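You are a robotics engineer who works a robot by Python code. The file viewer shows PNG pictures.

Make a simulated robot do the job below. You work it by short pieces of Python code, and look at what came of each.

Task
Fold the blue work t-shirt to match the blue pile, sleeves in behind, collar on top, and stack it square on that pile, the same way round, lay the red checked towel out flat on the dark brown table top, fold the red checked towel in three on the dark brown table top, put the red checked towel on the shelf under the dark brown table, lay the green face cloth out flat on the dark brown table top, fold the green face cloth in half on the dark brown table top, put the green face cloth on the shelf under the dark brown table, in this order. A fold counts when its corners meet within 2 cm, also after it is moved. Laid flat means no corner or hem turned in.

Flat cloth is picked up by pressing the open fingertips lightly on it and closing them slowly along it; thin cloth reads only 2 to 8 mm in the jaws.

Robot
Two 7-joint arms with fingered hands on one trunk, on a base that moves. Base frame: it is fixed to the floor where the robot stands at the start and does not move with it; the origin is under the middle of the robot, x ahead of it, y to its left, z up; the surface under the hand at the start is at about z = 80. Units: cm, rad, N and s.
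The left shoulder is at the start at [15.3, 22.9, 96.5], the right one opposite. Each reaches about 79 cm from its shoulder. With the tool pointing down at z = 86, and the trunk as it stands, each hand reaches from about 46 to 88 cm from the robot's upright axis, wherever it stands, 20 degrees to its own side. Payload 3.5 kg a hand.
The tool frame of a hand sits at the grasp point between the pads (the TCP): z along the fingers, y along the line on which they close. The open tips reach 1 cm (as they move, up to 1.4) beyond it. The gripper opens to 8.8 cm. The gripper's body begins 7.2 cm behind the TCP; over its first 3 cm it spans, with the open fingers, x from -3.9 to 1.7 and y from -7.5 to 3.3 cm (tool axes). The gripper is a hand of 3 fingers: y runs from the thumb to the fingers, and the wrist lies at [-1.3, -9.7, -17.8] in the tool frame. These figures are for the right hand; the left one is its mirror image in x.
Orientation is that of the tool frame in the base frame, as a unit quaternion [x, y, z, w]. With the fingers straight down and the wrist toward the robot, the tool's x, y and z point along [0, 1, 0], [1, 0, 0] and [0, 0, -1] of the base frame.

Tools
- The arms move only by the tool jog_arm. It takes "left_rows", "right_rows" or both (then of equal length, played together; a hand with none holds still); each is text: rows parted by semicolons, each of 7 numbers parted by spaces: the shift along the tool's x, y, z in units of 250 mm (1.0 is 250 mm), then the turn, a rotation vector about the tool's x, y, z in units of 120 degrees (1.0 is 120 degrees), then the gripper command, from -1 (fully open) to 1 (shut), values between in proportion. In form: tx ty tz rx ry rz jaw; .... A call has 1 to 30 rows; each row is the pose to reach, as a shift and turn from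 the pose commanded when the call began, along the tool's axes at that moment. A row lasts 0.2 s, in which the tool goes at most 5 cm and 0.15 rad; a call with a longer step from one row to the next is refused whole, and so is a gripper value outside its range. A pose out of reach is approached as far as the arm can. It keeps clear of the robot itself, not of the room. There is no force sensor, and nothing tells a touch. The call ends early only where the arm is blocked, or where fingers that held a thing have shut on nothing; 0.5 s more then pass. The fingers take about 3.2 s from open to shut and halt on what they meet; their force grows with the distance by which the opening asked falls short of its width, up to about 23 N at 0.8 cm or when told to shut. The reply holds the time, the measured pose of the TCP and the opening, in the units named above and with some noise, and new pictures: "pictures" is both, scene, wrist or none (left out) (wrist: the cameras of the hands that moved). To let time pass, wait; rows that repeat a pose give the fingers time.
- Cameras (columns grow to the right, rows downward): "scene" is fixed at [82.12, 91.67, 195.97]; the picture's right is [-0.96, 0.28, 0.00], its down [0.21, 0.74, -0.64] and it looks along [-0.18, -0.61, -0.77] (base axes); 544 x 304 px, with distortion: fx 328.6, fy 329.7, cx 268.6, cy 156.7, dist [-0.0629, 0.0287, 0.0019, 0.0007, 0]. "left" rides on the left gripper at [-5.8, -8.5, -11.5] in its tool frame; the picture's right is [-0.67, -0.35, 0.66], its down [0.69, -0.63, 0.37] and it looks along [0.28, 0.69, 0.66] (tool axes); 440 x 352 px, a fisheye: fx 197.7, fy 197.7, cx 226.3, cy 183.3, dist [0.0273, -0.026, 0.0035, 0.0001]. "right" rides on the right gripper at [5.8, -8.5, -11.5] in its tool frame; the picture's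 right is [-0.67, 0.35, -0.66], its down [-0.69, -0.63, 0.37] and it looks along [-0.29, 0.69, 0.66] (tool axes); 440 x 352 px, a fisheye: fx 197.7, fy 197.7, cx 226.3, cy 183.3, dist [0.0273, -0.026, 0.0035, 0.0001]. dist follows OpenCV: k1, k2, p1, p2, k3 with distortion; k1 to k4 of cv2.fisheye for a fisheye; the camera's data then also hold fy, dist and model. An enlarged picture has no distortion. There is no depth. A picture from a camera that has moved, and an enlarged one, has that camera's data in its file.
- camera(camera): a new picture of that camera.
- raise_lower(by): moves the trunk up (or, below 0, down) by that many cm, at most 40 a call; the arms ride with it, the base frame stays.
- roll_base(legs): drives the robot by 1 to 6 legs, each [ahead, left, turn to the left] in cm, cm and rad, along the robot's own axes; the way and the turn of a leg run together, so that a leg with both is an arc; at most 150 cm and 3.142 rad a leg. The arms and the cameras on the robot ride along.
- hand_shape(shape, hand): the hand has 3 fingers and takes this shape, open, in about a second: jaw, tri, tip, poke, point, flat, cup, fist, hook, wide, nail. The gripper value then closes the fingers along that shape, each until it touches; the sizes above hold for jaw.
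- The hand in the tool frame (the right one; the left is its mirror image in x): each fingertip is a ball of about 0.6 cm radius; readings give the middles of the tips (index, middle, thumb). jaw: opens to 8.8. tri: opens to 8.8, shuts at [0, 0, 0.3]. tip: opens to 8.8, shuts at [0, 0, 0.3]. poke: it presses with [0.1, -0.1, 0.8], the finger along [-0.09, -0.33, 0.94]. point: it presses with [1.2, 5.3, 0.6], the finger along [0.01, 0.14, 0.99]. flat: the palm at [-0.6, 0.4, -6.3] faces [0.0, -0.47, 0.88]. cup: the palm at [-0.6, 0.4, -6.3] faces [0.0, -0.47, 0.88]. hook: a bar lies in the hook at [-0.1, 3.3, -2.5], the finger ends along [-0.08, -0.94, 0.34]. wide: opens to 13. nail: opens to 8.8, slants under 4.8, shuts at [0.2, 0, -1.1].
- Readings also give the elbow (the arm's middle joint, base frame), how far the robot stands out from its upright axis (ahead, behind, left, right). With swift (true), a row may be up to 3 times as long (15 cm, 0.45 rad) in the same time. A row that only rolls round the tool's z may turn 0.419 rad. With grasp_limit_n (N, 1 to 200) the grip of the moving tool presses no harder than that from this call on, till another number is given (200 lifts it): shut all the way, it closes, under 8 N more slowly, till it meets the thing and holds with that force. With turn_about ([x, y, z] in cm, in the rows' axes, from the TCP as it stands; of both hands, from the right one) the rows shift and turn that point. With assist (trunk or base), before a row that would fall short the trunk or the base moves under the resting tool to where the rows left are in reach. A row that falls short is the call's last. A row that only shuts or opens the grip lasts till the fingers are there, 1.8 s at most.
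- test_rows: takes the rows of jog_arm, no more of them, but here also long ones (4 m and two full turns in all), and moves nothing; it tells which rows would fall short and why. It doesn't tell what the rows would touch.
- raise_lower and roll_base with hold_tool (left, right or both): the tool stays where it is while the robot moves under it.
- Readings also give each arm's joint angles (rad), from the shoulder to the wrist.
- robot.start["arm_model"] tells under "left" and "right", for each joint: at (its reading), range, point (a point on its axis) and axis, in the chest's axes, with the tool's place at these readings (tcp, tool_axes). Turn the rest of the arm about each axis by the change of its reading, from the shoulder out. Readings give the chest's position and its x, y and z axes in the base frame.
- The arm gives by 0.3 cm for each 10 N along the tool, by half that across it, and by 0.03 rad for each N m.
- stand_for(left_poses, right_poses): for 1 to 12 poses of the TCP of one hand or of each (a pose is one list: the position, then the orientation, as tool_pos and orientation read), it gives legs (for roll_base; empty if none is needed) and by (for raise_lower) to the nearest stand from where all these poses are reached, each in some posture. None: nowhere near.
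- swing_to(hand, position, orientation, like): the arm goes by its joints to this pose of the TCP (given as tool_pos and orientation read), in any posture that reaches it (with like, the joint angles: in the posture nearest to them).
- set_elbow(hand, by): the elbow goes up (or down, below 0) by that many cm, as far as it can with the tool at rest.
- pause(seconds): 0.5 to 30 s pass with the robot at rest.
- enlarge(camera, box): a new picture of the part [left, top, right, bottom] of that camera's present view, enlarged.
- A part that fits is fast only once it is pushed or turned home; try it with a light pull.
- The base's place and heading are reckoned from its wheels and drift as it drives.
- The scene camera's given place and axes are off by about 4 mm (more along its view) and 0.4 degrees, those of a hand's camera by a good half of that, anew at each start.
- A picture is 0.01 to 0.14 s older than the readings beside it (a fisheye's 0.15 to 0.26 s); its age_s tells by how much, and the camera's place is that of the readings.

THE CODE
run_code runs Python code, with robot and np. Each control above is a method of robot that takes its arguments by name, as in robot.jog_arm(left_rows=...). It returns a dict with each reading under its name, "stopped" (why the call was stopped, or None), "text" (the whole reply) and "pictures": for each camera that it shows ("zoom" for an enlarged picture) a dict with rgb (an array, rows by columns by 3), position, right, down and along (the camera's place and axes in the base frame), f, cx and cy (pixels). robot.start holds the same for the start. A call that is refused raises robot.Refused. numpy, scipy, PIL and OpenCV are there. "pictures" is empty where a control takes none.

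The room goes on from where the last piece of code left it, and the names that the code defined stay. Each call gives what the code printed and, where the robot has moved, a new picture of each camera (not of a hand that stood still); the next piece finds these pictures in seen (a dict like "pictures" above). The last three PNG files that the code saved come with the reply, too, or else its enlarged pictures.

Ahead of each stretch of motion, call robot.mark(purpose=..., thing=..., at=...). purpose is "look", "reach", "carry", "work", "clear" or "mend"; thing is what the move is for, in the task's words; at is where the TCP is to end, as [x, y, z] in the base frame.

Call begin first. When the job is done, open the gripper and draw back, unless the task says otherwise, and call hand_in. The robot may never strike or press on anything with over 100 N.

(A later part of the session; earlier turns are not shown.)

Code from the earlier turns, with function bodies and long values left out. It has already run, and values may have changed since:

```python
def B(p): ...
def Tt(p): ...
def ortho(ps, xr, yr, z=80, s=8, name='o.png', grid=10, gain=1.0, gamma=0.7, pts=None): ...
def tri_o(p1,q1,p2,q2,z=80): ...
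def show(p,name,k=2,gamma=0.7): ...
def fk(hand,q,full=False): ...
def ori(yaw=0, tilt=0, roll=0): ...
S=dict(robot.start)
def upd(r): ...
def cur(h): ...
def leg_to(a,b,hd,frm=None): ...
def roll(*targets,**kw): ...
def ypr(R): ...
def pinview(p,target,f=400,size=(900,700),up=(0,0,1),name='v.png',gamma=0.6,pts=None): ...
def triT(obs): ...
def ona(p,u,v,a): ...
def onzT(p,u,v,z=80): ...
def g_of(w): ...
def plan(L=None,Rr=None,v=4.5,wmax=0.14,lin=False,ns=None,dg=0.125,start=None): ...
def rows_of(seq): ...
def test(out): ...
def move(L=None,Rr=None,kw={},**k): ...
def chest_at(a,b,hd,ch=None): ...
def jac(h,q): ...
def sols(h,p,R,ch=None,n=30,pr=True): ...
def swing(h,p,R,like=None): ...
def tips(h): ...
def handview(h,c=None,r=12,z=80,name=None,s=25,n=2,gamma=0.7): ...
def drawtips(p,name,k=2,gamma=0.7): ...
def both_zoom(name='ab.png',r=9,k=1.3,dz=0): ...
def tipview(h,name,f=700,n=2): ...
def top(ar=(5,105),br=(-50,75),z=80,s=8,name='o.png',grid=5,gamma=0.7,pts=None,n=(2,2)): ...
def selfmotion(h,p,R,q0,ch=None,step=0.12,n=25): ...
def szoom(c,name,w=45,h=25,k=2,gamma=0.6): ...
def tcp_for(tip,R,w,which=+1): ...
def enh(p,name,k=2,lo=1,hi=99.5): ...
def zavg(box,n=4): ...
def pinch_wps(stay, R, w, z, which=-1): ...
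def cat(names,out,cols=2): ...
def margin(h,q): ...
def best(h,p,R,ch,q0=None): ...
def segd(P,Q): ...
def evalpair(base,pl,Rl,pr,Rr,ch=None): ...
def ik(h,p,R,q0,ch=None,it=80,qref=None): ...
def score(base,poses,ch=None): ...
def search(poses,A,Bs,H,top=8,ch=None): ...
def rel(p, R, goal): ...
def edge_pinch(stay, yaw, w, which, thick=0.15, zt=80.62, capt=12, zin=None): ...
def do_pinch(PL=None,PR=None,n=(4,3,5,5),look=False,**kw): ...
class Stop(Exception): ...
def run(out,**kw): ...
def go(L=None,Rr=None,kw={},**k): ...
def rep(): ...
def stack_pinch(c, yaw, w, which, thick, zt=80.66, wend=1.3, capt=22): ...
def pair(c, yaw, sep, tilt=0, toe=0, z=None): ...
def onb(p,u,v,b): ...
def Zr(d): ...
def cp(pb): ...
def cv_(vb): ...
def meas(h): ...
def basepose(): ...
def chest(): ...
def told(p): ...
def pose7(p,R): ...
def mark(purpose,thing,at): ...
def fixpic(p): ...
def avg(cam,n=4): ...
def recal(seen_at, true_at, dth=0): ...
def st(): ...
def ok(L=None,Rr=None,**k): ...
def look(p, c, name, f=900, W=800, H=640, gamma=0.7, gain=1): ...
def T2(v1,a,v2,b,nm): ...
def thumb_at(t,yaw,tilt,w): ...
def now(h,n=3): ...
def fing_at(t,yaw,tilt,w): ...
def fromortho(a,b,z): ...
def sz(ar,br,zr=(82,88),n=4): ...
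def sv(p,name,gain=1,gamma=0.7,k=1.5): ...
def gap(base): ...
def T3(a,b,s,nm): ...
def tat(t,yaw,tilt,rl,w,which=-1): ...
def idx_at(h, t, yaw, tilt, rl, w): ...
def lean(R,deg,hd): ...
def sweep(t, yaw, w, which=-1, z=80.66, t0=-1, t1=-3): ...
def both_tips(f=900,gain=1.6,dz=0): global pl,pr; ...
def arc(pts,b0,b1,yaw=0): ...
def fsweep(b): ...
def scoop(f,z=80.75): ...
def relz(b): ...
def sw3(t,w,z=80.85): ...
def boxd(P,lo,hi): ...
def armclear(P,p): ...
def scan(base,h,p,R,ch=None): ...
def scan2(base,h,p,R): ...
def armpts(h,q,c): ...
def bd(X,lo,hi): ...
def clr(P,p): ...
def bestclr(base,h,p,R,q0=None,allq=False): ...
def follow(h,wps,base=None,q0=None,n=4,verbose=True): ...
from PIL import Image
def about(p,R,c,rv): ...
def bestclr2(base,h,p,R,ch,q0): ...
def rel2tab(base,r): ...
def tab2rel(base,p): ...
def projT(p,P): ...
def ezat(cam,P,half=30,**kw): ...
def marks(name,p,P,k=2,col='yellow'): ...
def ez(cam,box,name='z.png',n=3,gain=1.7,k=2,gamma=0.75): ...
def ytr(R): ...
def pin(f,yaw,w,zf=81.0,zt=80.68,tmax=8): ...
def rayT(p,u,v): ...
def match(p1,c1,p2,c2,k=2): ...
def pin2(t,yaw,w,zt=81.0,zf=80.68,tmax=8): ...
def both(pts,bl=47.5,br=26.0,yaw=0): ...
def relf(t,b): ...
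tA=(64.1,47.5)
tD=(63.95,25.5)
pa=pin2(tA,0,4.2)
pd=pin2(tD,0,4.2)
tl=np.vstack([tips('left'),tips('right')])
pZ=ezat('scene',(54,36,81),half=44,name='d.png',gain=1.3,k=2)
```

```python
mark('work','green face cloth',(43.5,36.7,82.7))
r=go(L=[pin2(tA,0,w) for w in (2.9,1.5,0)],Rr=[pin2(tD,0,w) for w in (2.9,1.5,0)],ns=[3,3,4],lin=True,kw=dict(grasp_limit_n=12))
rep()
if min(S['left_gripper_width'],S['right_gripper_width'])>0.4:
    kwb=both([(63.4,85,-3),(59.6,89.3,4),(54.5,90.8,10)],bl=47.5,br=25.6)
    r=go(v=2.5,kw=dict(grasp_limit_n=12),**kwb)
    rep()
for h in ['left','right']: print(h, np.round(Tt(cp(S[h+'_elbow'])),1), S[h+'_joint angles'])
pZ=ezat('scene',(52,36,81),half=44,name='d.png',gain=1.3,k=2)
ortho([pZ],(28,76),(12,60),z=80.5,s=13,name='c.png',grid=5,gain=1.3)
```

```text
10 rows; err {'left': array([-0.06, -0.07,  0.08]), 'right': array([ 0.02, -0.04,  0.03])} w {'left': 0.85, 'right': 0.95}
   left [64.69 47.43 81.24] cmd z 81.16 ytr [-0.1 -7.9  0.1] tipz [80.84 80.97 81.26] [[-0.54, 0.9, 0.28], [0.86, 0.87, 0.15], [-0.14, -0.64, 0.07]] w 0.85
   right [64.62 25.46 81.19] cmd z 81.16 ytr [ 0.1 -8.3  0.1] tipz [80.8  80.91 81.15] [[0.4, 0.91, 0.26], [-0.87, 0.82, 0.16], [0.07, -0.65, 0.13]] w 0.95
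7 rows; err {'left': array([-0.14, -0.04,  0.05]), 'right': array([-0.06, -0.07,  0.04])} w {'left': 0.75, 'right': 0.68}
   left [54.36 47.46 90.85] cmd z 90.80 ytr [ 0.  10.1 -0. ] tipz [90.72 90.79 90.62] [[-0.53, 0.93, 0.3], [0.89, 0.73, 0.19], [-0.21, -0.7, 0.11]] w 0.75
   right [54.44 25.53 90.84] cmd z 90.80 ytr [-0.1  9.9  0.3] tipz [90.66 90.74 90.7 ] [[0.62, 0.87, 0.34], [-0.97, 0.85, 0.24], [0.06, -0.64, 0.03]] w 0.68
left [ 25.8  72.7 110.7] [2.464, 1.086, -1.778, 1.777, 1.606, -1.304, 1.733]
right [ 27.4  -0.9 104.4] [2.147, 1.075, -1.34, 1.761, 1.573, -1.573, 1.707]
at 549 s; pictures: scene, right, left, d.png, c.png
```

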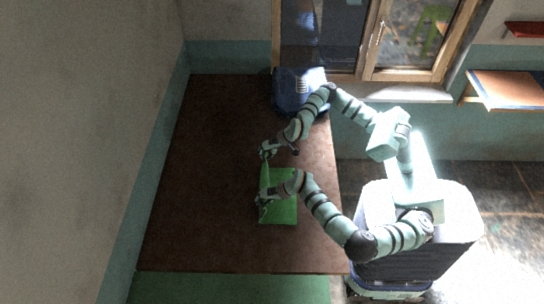

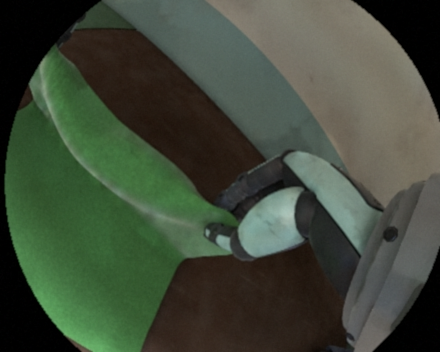

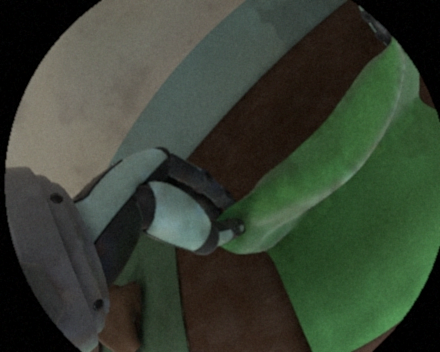

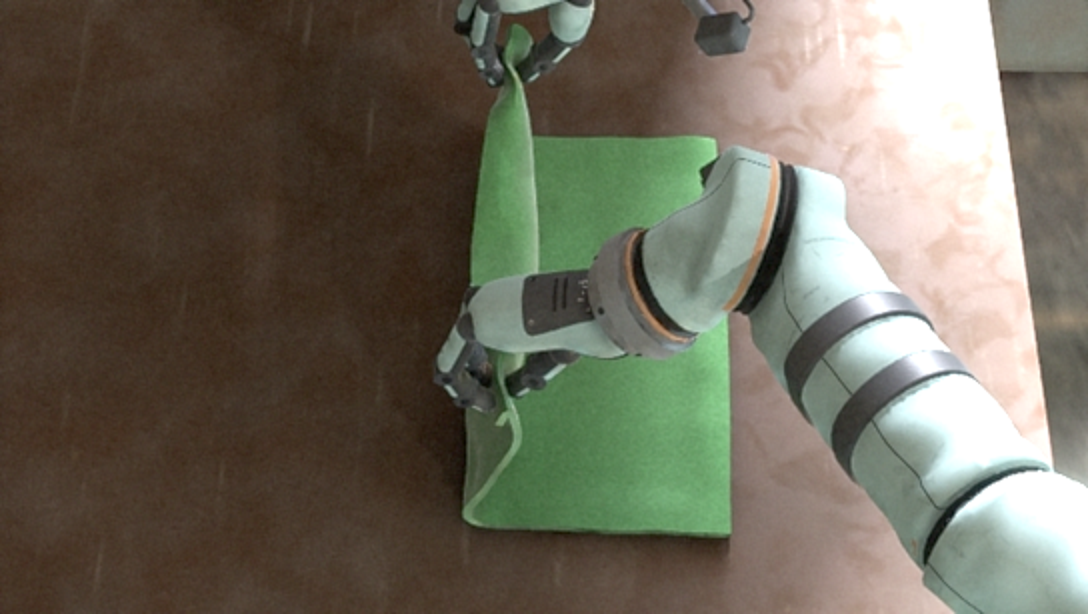

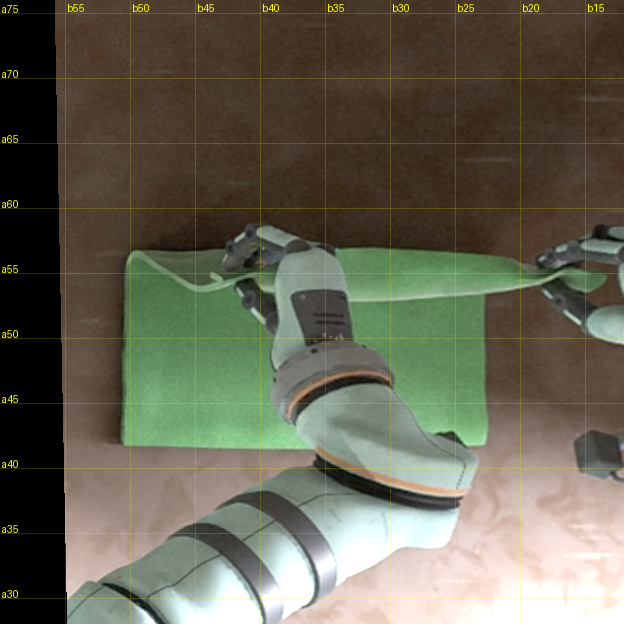

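```python
kwb=both([(49.8,88.8,15),(46.2,85.3,18),(44.7,82.9,18)],bl=47.7,br=25.6)
r=go(v=2.2,kw=dict(grasp_limit_n=12),**kwb)
rep()
for h in ['left','right']: print(h, np.round(Tt(cp(S[h+'_elbow'])),1), S[h+'_joint angles'])
tl=np.vstack([tips('left'),tips('right')])
ezat('left',(44,47,81.5),half=70,name='a.png',gain=1.6,k=1.5); ezat('right',(44,26,81.5),half=70,name='b.png',gain=1.6,k=1.5); cat(['a.png','b.png'],'e.png')
pZ=ezat('scene',(48,36,81),half=38,name='d.png',gain=1.3,k=2)
p2=ezat('scene',(47,49,81),half=16,name='f.png',gain=1.3,k=2)
```

```text
6 rows; err {'left': array([ 0.05, -0.07, -0.05]), 'right': array([ 0.1 , -0.02, -0.06])} w {'left': 0.75, 'right': 0.68}
   left [44.75 47.63 82.85] cmd z 82.90 ytr [ 0.1 17.9 -0. ] tipz [82.85 82.89 82.54] [[-0.53, 0.93, 0.3], [0.89, 0.73, 0.19], [-0.2, -0.63, 0.12]] w 0.75
   right [44.8  25.58 82.84] cmd z 82.90 ytr [-0.  17.8  0.3] tipz [82.73 82.87 82.62] [[0.58, 0.87, 0.4], [-0.97, 0.85, 0.24], [0.06, -0.64, 0.03]] w 0.68
left [ 25.6  74.6 109.3] [2.428, 1.143, -1.904, 2.311, 1.227, -1.518, 2.381]
right [ 26.2  -3.8 102.1] [2.053, 1.173, -1.466, 2.302, 1.278, -1.737, 2.25]
at 551 s; pictures: scene, right, left, e.png, d.png, f.png
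```

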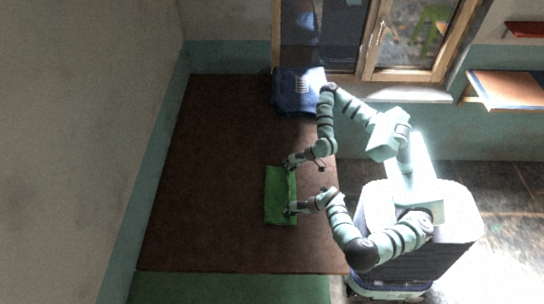

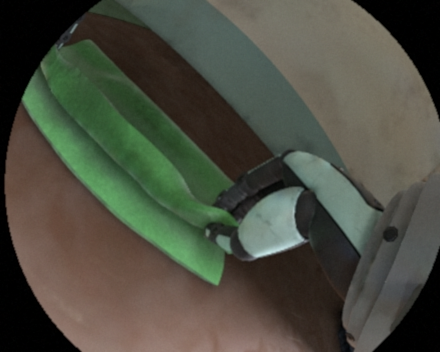

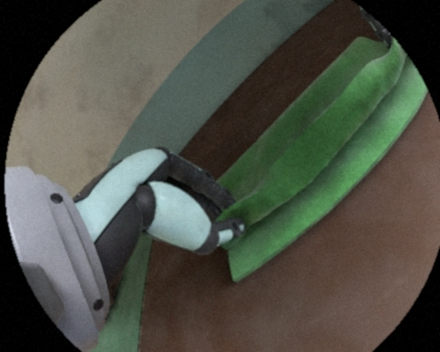

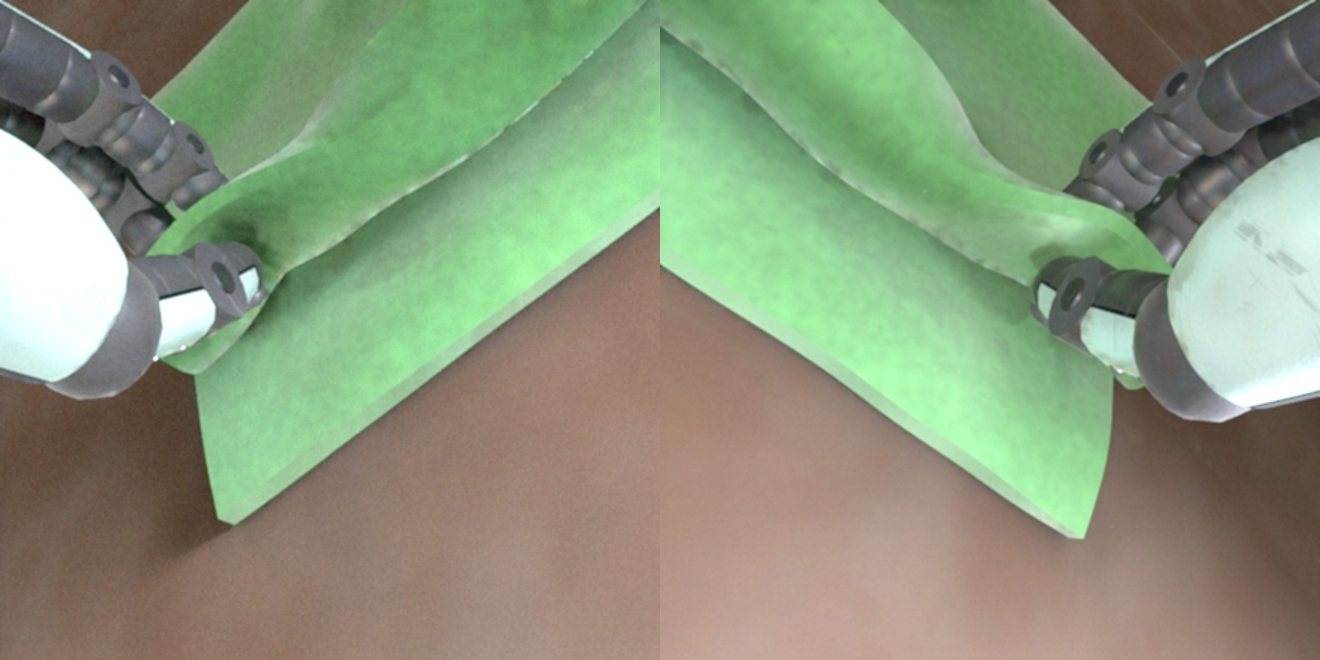

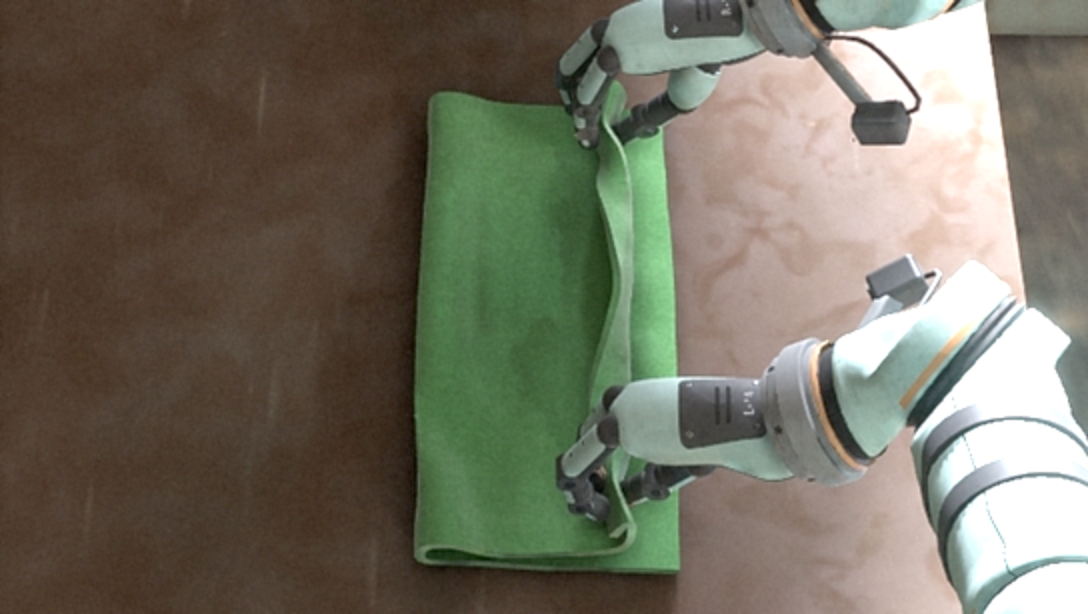

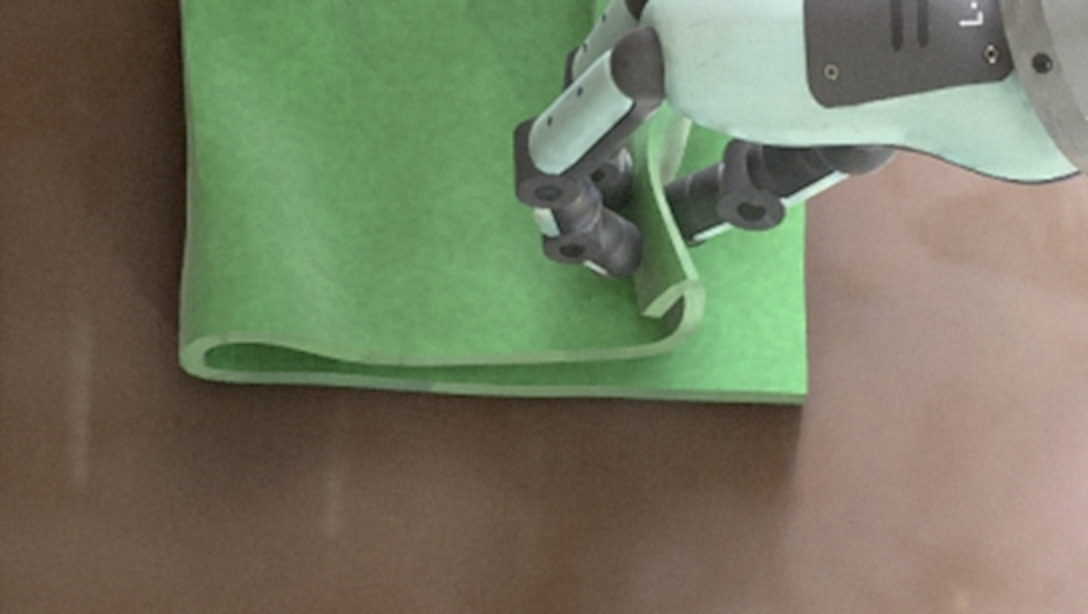

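```python
print(np.round(onzT(p2,805/2,398/2,80.3),2), np.round(onb(p2,181/2,355/2,50.5),2))
for u,v in [(700,295),(650,315),(680,348),(360,360)]: print(np.round(onb(p2,u/2,v/2,50.4),2))
print(np.round(onzT(pZ,428/2,110/2,81.3),2), np.round(onzT(pZ,664/2,150/2,80.5),2), np.round(onzT(pZ,416/2,340/2,81.3),2),np.round(onzT(pZ,677/2,340/2,80.5),2))
```

```text
[41.73 50.51 80.3 ] [54.42 50.5  81.63]
[44.07 50.4  84.3 ]
[45.03 50.4  83.45]
[44.36 50.4  82.11]
[50.8  50.4  81.37]
[54.48 23.45 81.3 ] [41.66 25.31 80.5 ] [54.71 38.23 81.3 ] [41.36 37.45 80.5 ]
at 551 s; pictures: none, as the robot has not moved
```

```python
kwb=both([(46.0,84.8,18),(45.8,82.8,18)],bl=47.8,br=25.6)
r=go(ns=[2,2],kw=dict(grasp_limit_n=12),**kwb)
rep()
pZ=ezat('scene',(48,36,81),half=38,name='d.png',gain=1.3,k=2)
p2=ezat('scene',(47,49,81),half=16,name='f.png',gain=1.3,k=2)
```

```text
4 rows; err {'left': array([ 0.07, -0.07, -0.06]), 'right': array([ 0.09, -0.04,  0.02])} w {'left': 0.75, 'right': 0.68}
   left [45.87 47.73 82.74] cmd z 82.80 ytr [ 0.1 17.9 -0. ] tipz [82.74 82.75 82.43] [[-0.53, 0.93, 0.3], [0.89, 0.86, 0.27], [-0.2, -0.63, 0.12]] w 0.75
   right [45.89 25.56 82.82] cmd z 82.80 ytr [-0.1 17.8  0.4] tipz [82.71 82.85 82.6 ] [[0.58, 0.87, 0.4], [-0.97, 0.85, 0.24], [0.06, -0.64, 0.03]] w 0.68
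at 552 s; pictures: scene, right, left, d.png, f.png
```

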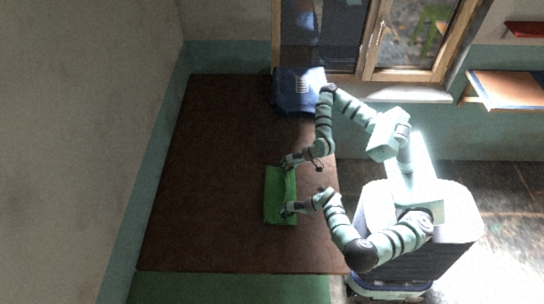

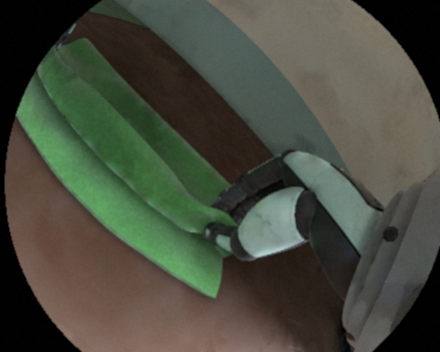

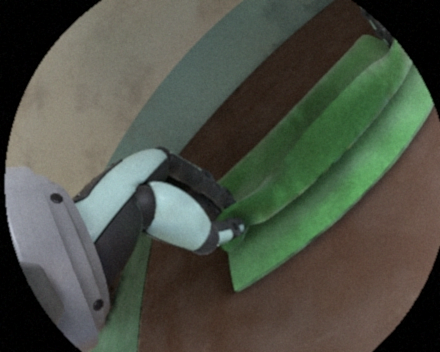

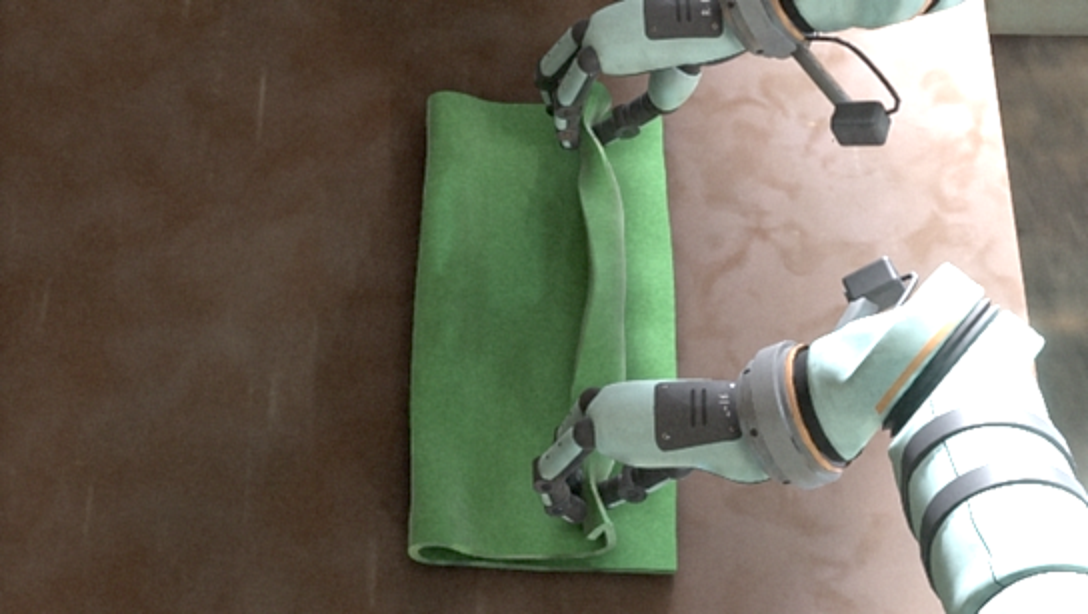

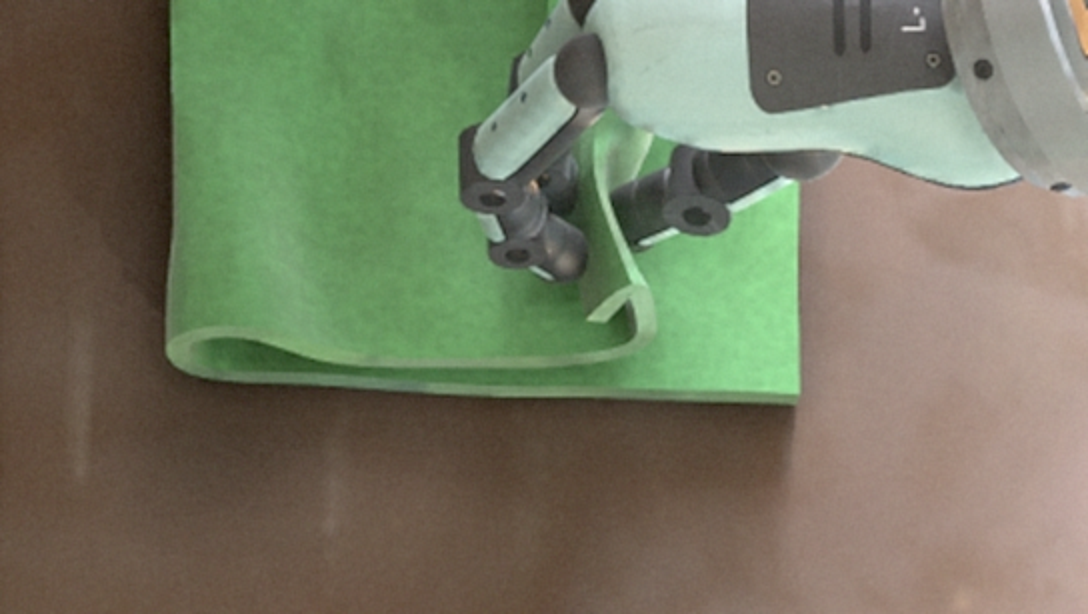

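```python
mark('clear','green face cloth',(43.5,36.7,82.7))
fl=tips('left')[:2].mean(0); fr=tips('right')[:2].mean(0); print(fl,fr)
def relt(f,b): return [tat((f[0],b,82.6),0,10,0,2.2,which=1),tat((f[0],b,82.4),0,0,0,4.8,which=1)]
r=go(L=relt(fl,47.8),Rr=relt(fr,25.6),ns=[3,4],lin=True)
rep()
pZ=ezat('scene',(48,36,81),half=38,name='d.png',gain=1.3,k=2)
p2=ezat('scene',(47,49,81),half=16,name='f.png',gain=1.3,k=2)
```

```text
[46.80981444 47.90733911 82.74329374] [46.80194243 25.36732588 82.77745435]
7 rows; err {'left': array([ 0.07, -0.07,  0.01]), 'right': array([ 0.08, -0.  , -0.07])} w {'left': 4.59, 'right': 4.59}
   left [43.86 47.73 82.66] cmd z 82.65 ytr [ 0.   0.3 -0.2] tipz [82.46 82.41 82.47] [[-0.51, 2.95, 0.22], [0.93, 3.01, 0.26], [-0.09, -3.01, 0.18]] w 4.59
   right [43.86 25.6  82.58] cmd z 82.65 ytr [0.  0.1 0.2] tipz [82.13 82.31 82.26] [[0.47, 2.93, 0.46], [-0.85, 2.97, 0.27], [0.07, -2.96, 0.31]] w 4.59
at 554 s; pictures: scene, right, left, d.png, f.png
```

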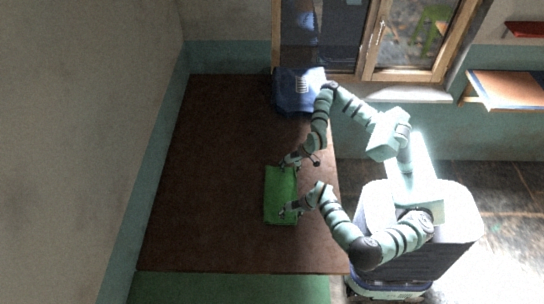

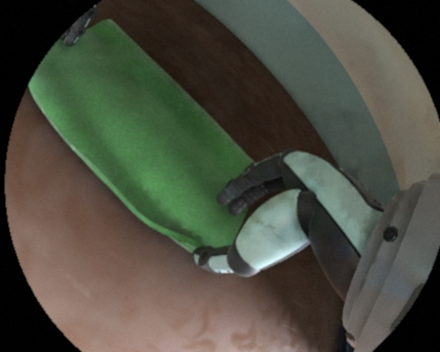

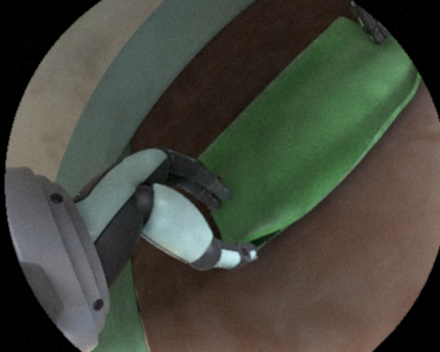

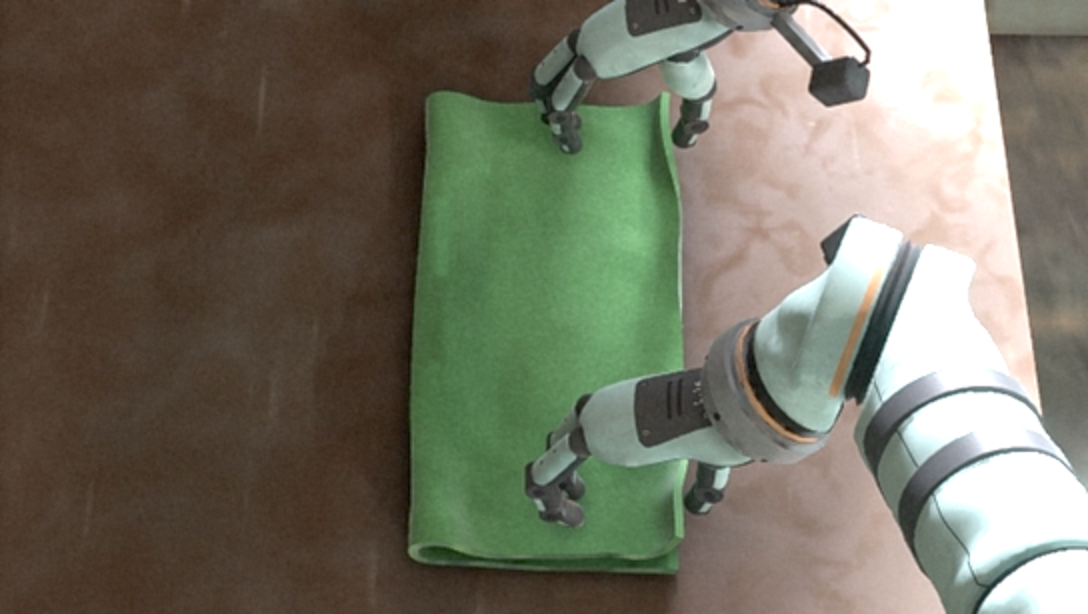

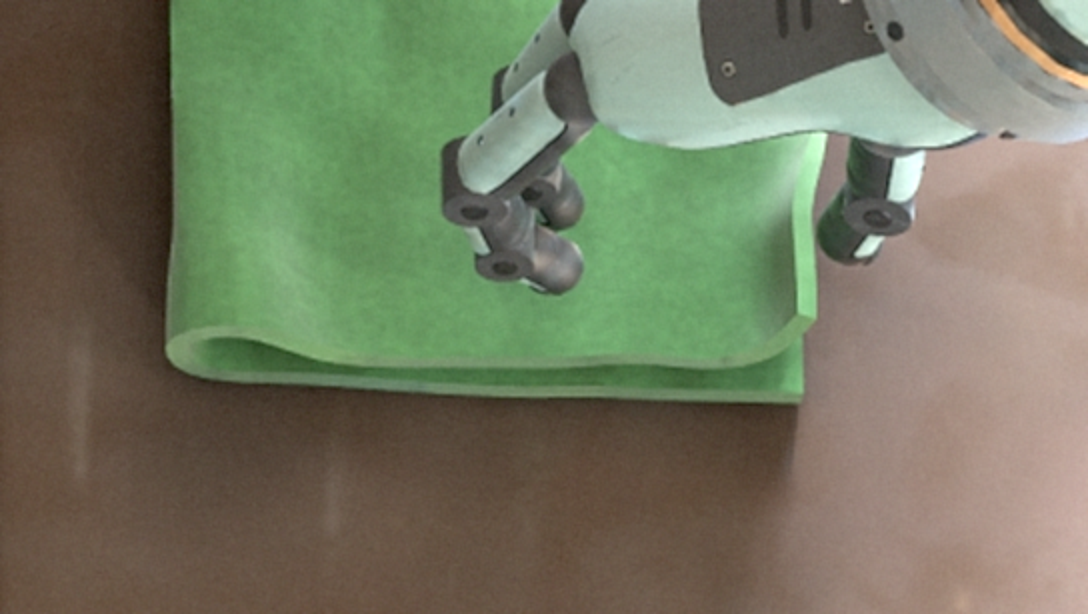

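```python
mark('work','green face cloth',(39.5,36.7,81.7))
def strk(b0,b1): return [tat((44.6,(b0+b1)/2,82.1),0,0,0,4.0,which=1),tat((42.6,b1,82.0),0,0,0,3.5,which=1),tat((42.2,b1,81.5),0,0,0,3.5,which=1)]
r=go(L=strk(47.8,48.7),Rr=strk(25.6,24.6),ns=[2,3,3],lin=True)
upd(robot.pause(seconds=1.0))
rep()
pZ=ezat('scene',(48,36,81),half=38,name='d.png',gain=1.3,k=2)
p2=ezat('scene',(47,49,81),half=16,name='f.png',gain=1.3,k=2)
```

```text
8 rows; err {'left': array([ 0.09, -0.11, -0.03]), 'right': array([ 0.05, -0.  , -0.04])} w {'left': 3.57, 'right': 3.57}
   left [39.91 48.59 81.74] cmd z 81.75 ytr [ 0.   0.3 -0.2] tipz [81.38 81.45 81.46] [[-0.51, 2.32, 0.37], [1.01, 2.36, 0.3], [0.01, -2.39, 0.27]] w 3.47
   right [39.87 24.61 81.73] cmd z 81.75 ytr [0.  0.1 0.2] tipz [81.4  81.46 81.58] [[0.42, 2.39, 0.34], [-0.87, 2.41, 0.27], [0.03, -2.36, 0.14]] w 3.43
at 557 s; pictures: scene, right, left, d.png, f.png
```

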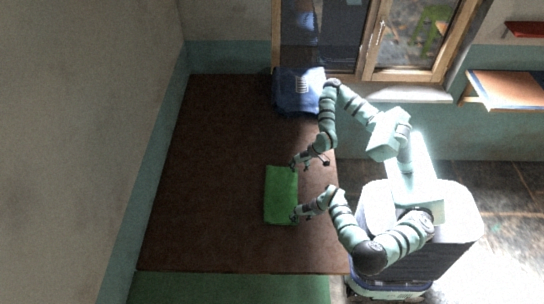

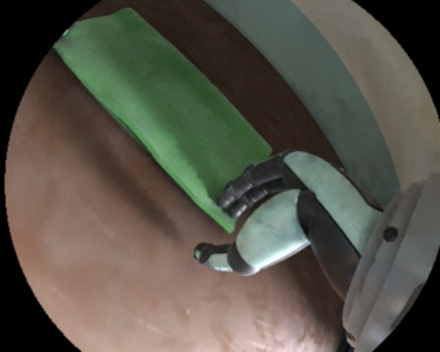

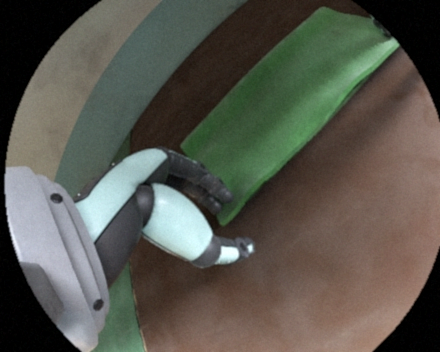

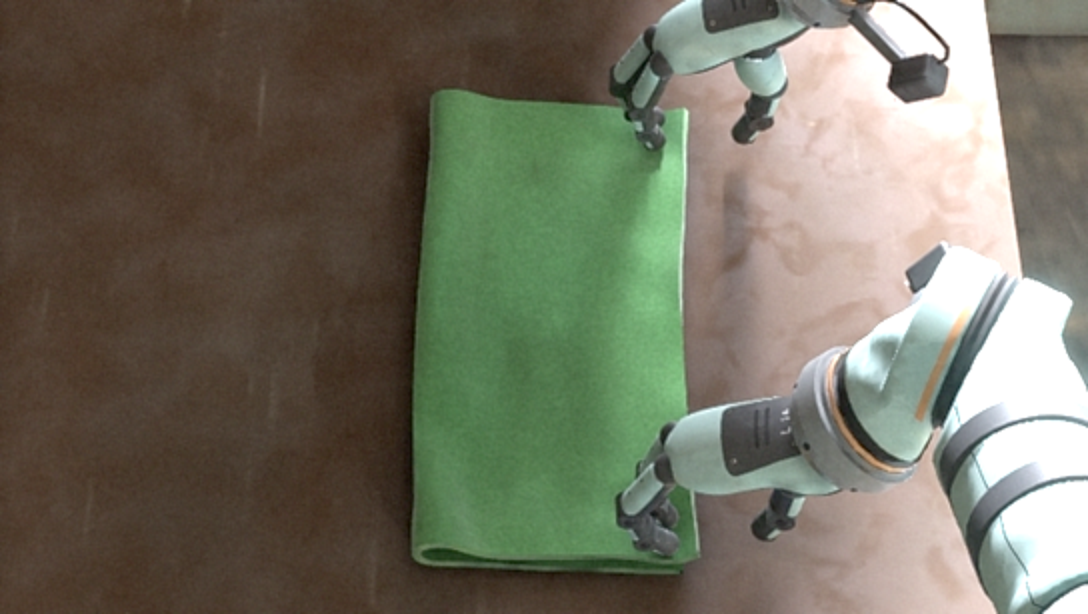

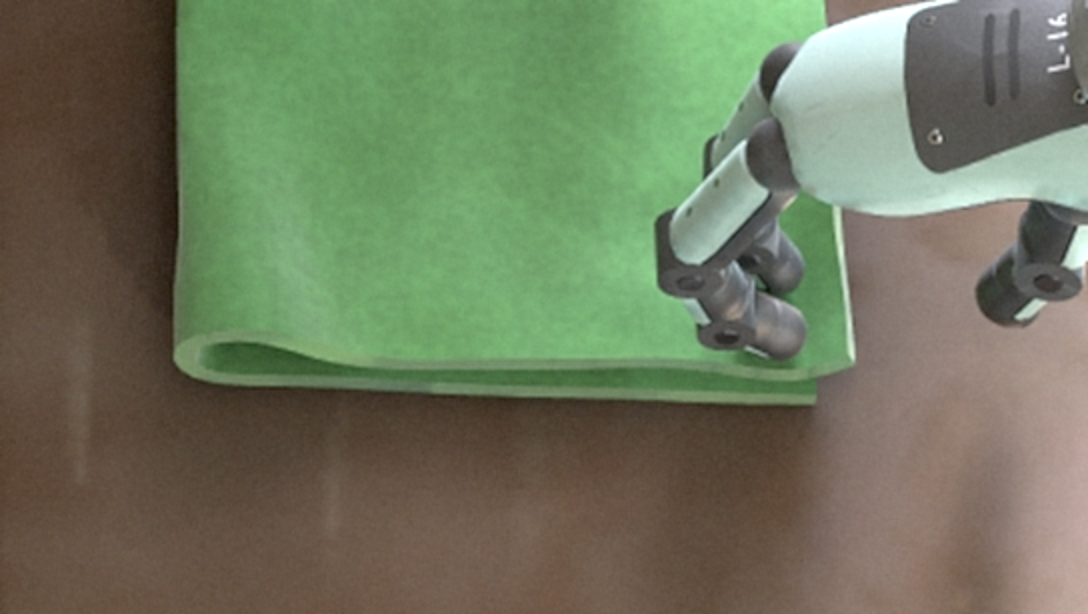

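```python
mark('clear','green face cloth',(42,36.7,85))
r=go(L=[tat((43,48.4,84.8),0,0,0,3.5,which=1)],Rr=[tat((43,24.9,84.8),0,0,0,3.5,which=1)],ns=[3],lin=True)
upd(robot.pause(seconds=1.0))
rep()
p2=ezat('scene',(47,49,81),half=16,name='f.png',gain=1.3,k=2)
pA=ezat('left',(41.5,49.5,81),half=40,name='a.png',gain=1.5,k=1.5); pB=ezat('right',(41.5,23.5,81),half=40,name='b.png',gain=1.5,k=1.5); cat(['a.png','b.png'],'e.png')
pZ=ezat('scene',(48,36,81),half=38,name='d.png',gain=1.3,k=2)
```

```text
3 rows; err {'left': array([-0.  , -0.1 ,  0.01]), 'right': array([ 0.  , -0.04, -0.06])} w {'left': 3.54, 'right': 3.57}
   left [40.63 48.3  85.02] cmd z 85.05 ytr [ 0.   0.3 -0.2] tipz [84.71 84.76 84.74] [[-0.58, 2.34, 0.32], [0.9, 2.38, 0.27], [0.01, -2.39, 0.27]] w 3.54
   right [40.66 24.88 85.03] cmd z 85.05 ytr [0.  0.1 0.2] tipz [84.78 84.73 84.88] [[0.47, 2.39, 0.26], [-0.91, 2.33, 0.3], [0.03, -2.36, 0.14]] w 3.57
at 559 s; pictures: scene, right, left, f.png, e.png, d.png
```

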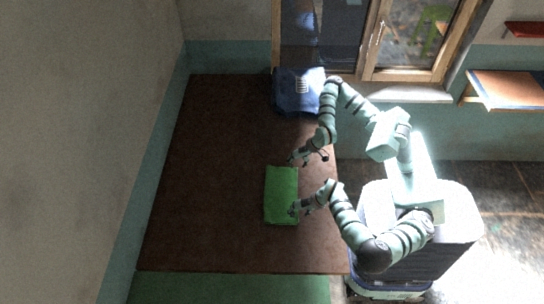

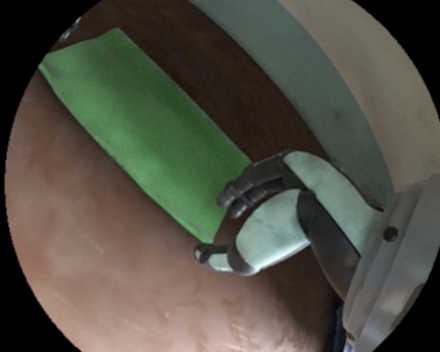

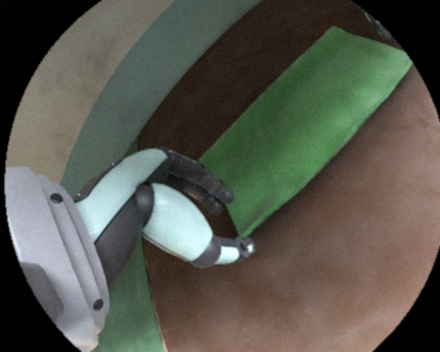

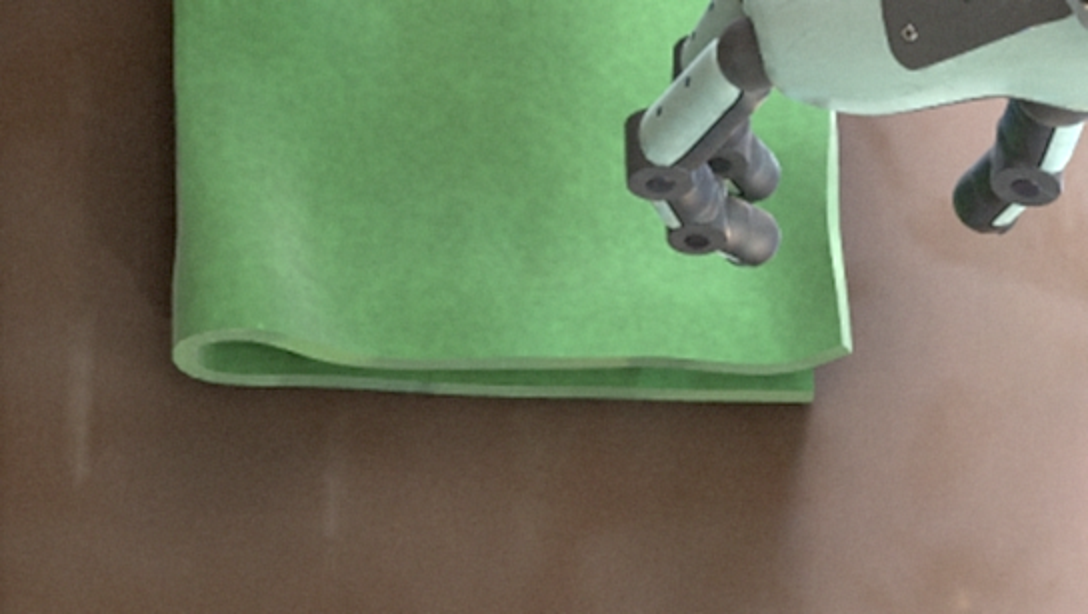

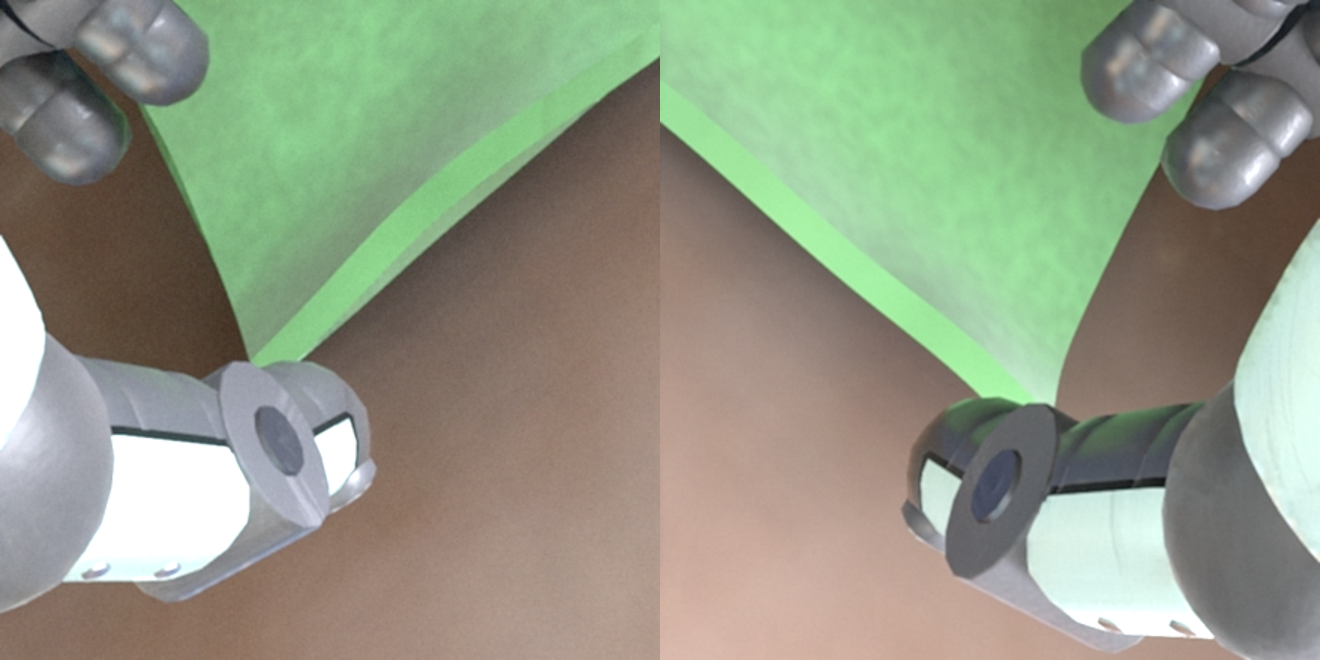

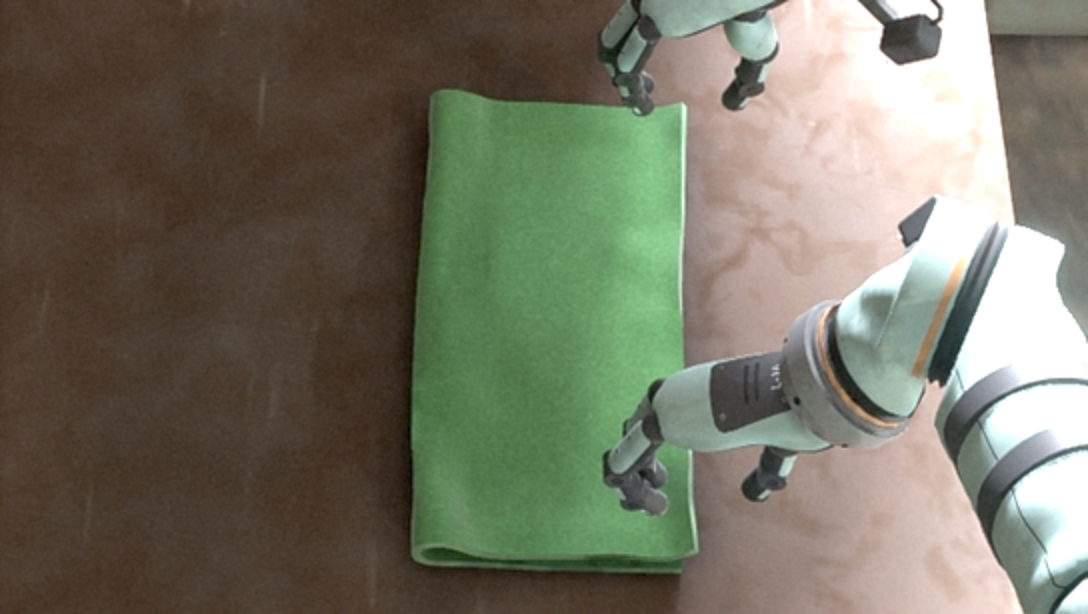

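```python
pA=ez('left',[365,35,435,105],name='a.png',gain=1.5,k=1.5); pB=ez('right',[10,35,80,105],name='b.png',gain=1.5,k=1.5); cat(['a.png','b.png'],'e.png')
p3=ezat('scene',(47,25,81),half=16,name='f.png',gain=1.3,k=2)
vl=avg('left',4); vr=avg('right',4)
ortho([vl],(36,58),(19,54),z=80.75,s=19,name='a.png',grid=5,gain=1.2); ortho([vr],(36,58),(19,54),z=80.75,s=19,name='b.png',grid=5,gain=1.2); ortho([pZ],(36,58),(19,54),z=80.75,s=19,name='c.png',grid=5,gain=1.2)
cat(['a.png','b.png','c.png'],'g.png')
```

```text
at 559 s; pictures: e.png, f.png, g.png
```

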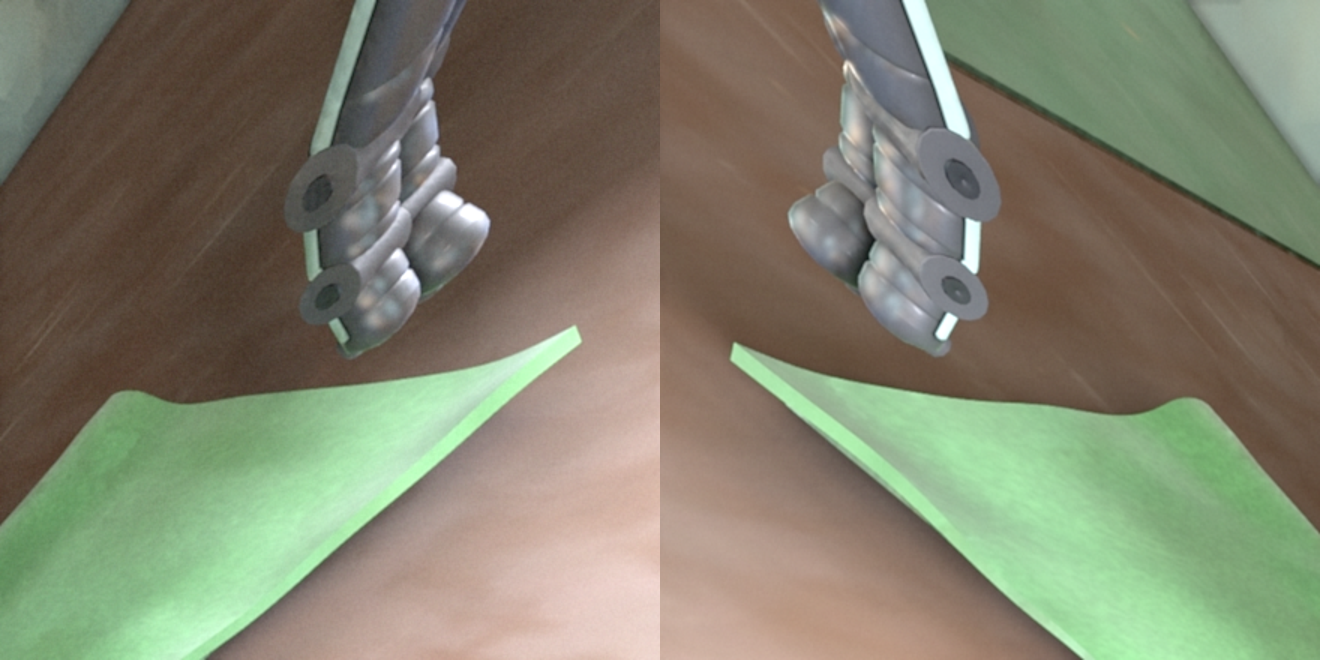

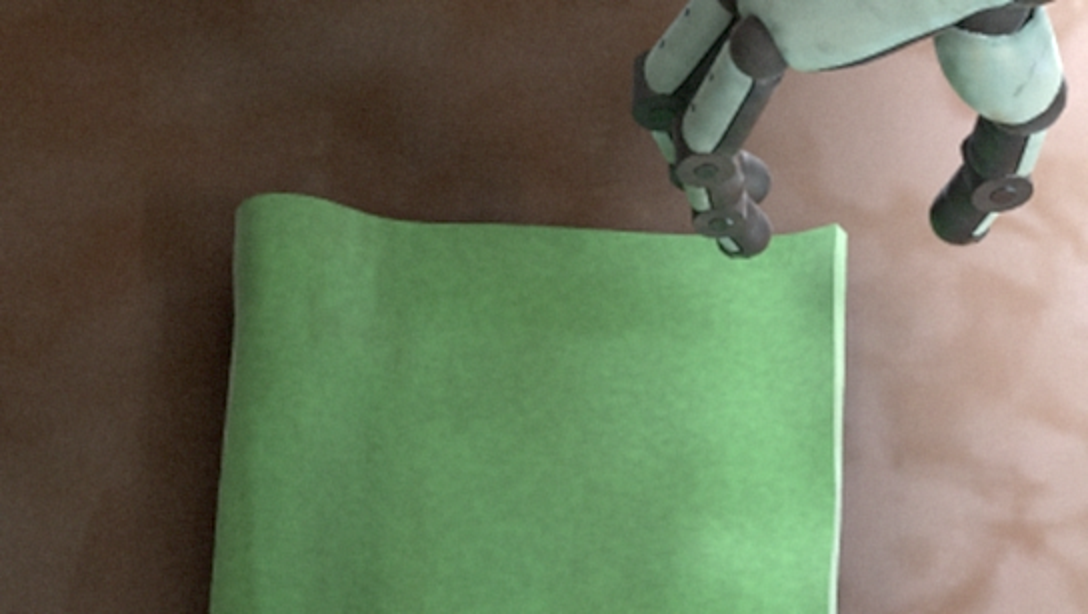

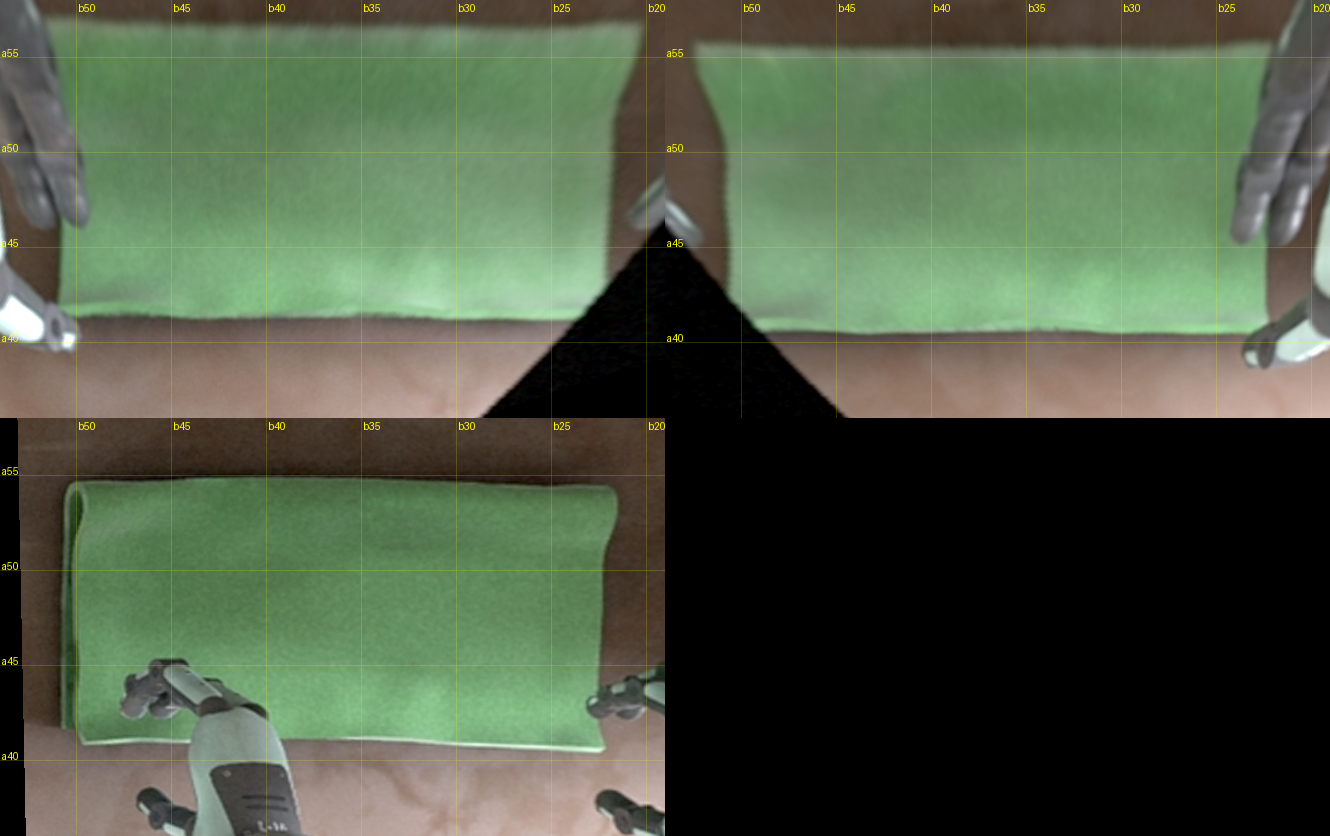

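```python
mark('work','green face cloth',(43,36.6,81.8))
def nud(b,a1): return [tat((38.9,b,82.6),0,8,0,3.5),tat((39.4,b,81.3),0,12,0,3.5),tat((a1,b,81.3),0,12,0,3.5)]
r=go(L=nud(45.6,40.85),Rr=nud(27.3,40.85),ns=[2,2,4],lin=True)
rep()
p2=ezat('scene',(47,49,81),half=16,name='f.png',gain=1.3,k=2)
pA=ezat('left',(41.5,47.5,81),half=45,name='a.png',gain=1.5,k=1.5); pB=ezat('right',(41.5,25.5,81),half=45,name='b.png',gain=1.5,k=1.5); cat(['a.png','b.png'],'e.png')
pZ=ezat('scene',(48,36,81),half=38,name='d.png',gain=1.3,k=2)
```

```text
8 rows; err {'left': array([ 0.09, -0.11, -0.03]), 'right': array([ 0.05, -0.04, -0.05])} w {'left': 3.54, 'right': 3.57}
   left [43.2  45.49 82.01] cmd z 82.04 ytr [ 0.  11.8  0. ] tipz [82.18 82.23 81.26] [[-0.58, 2.34, 0.32], [0.9, 2.38, 0.27], [0.01, -2.39, 0.27]] w 3.54
   right [43.17 27.26 81.99] cmd z 82.04 ytr [-0.1 11.9  0. ] tipz [82.23 82.17 81.37] [[0.47, 2.39, 0.26], [-0.91, 2.33, 0.3], [0.03, -2.36, 0.14]] w 3.57
at 561 s; pictures: scene, right, left, f.png, e.png, d.png
```

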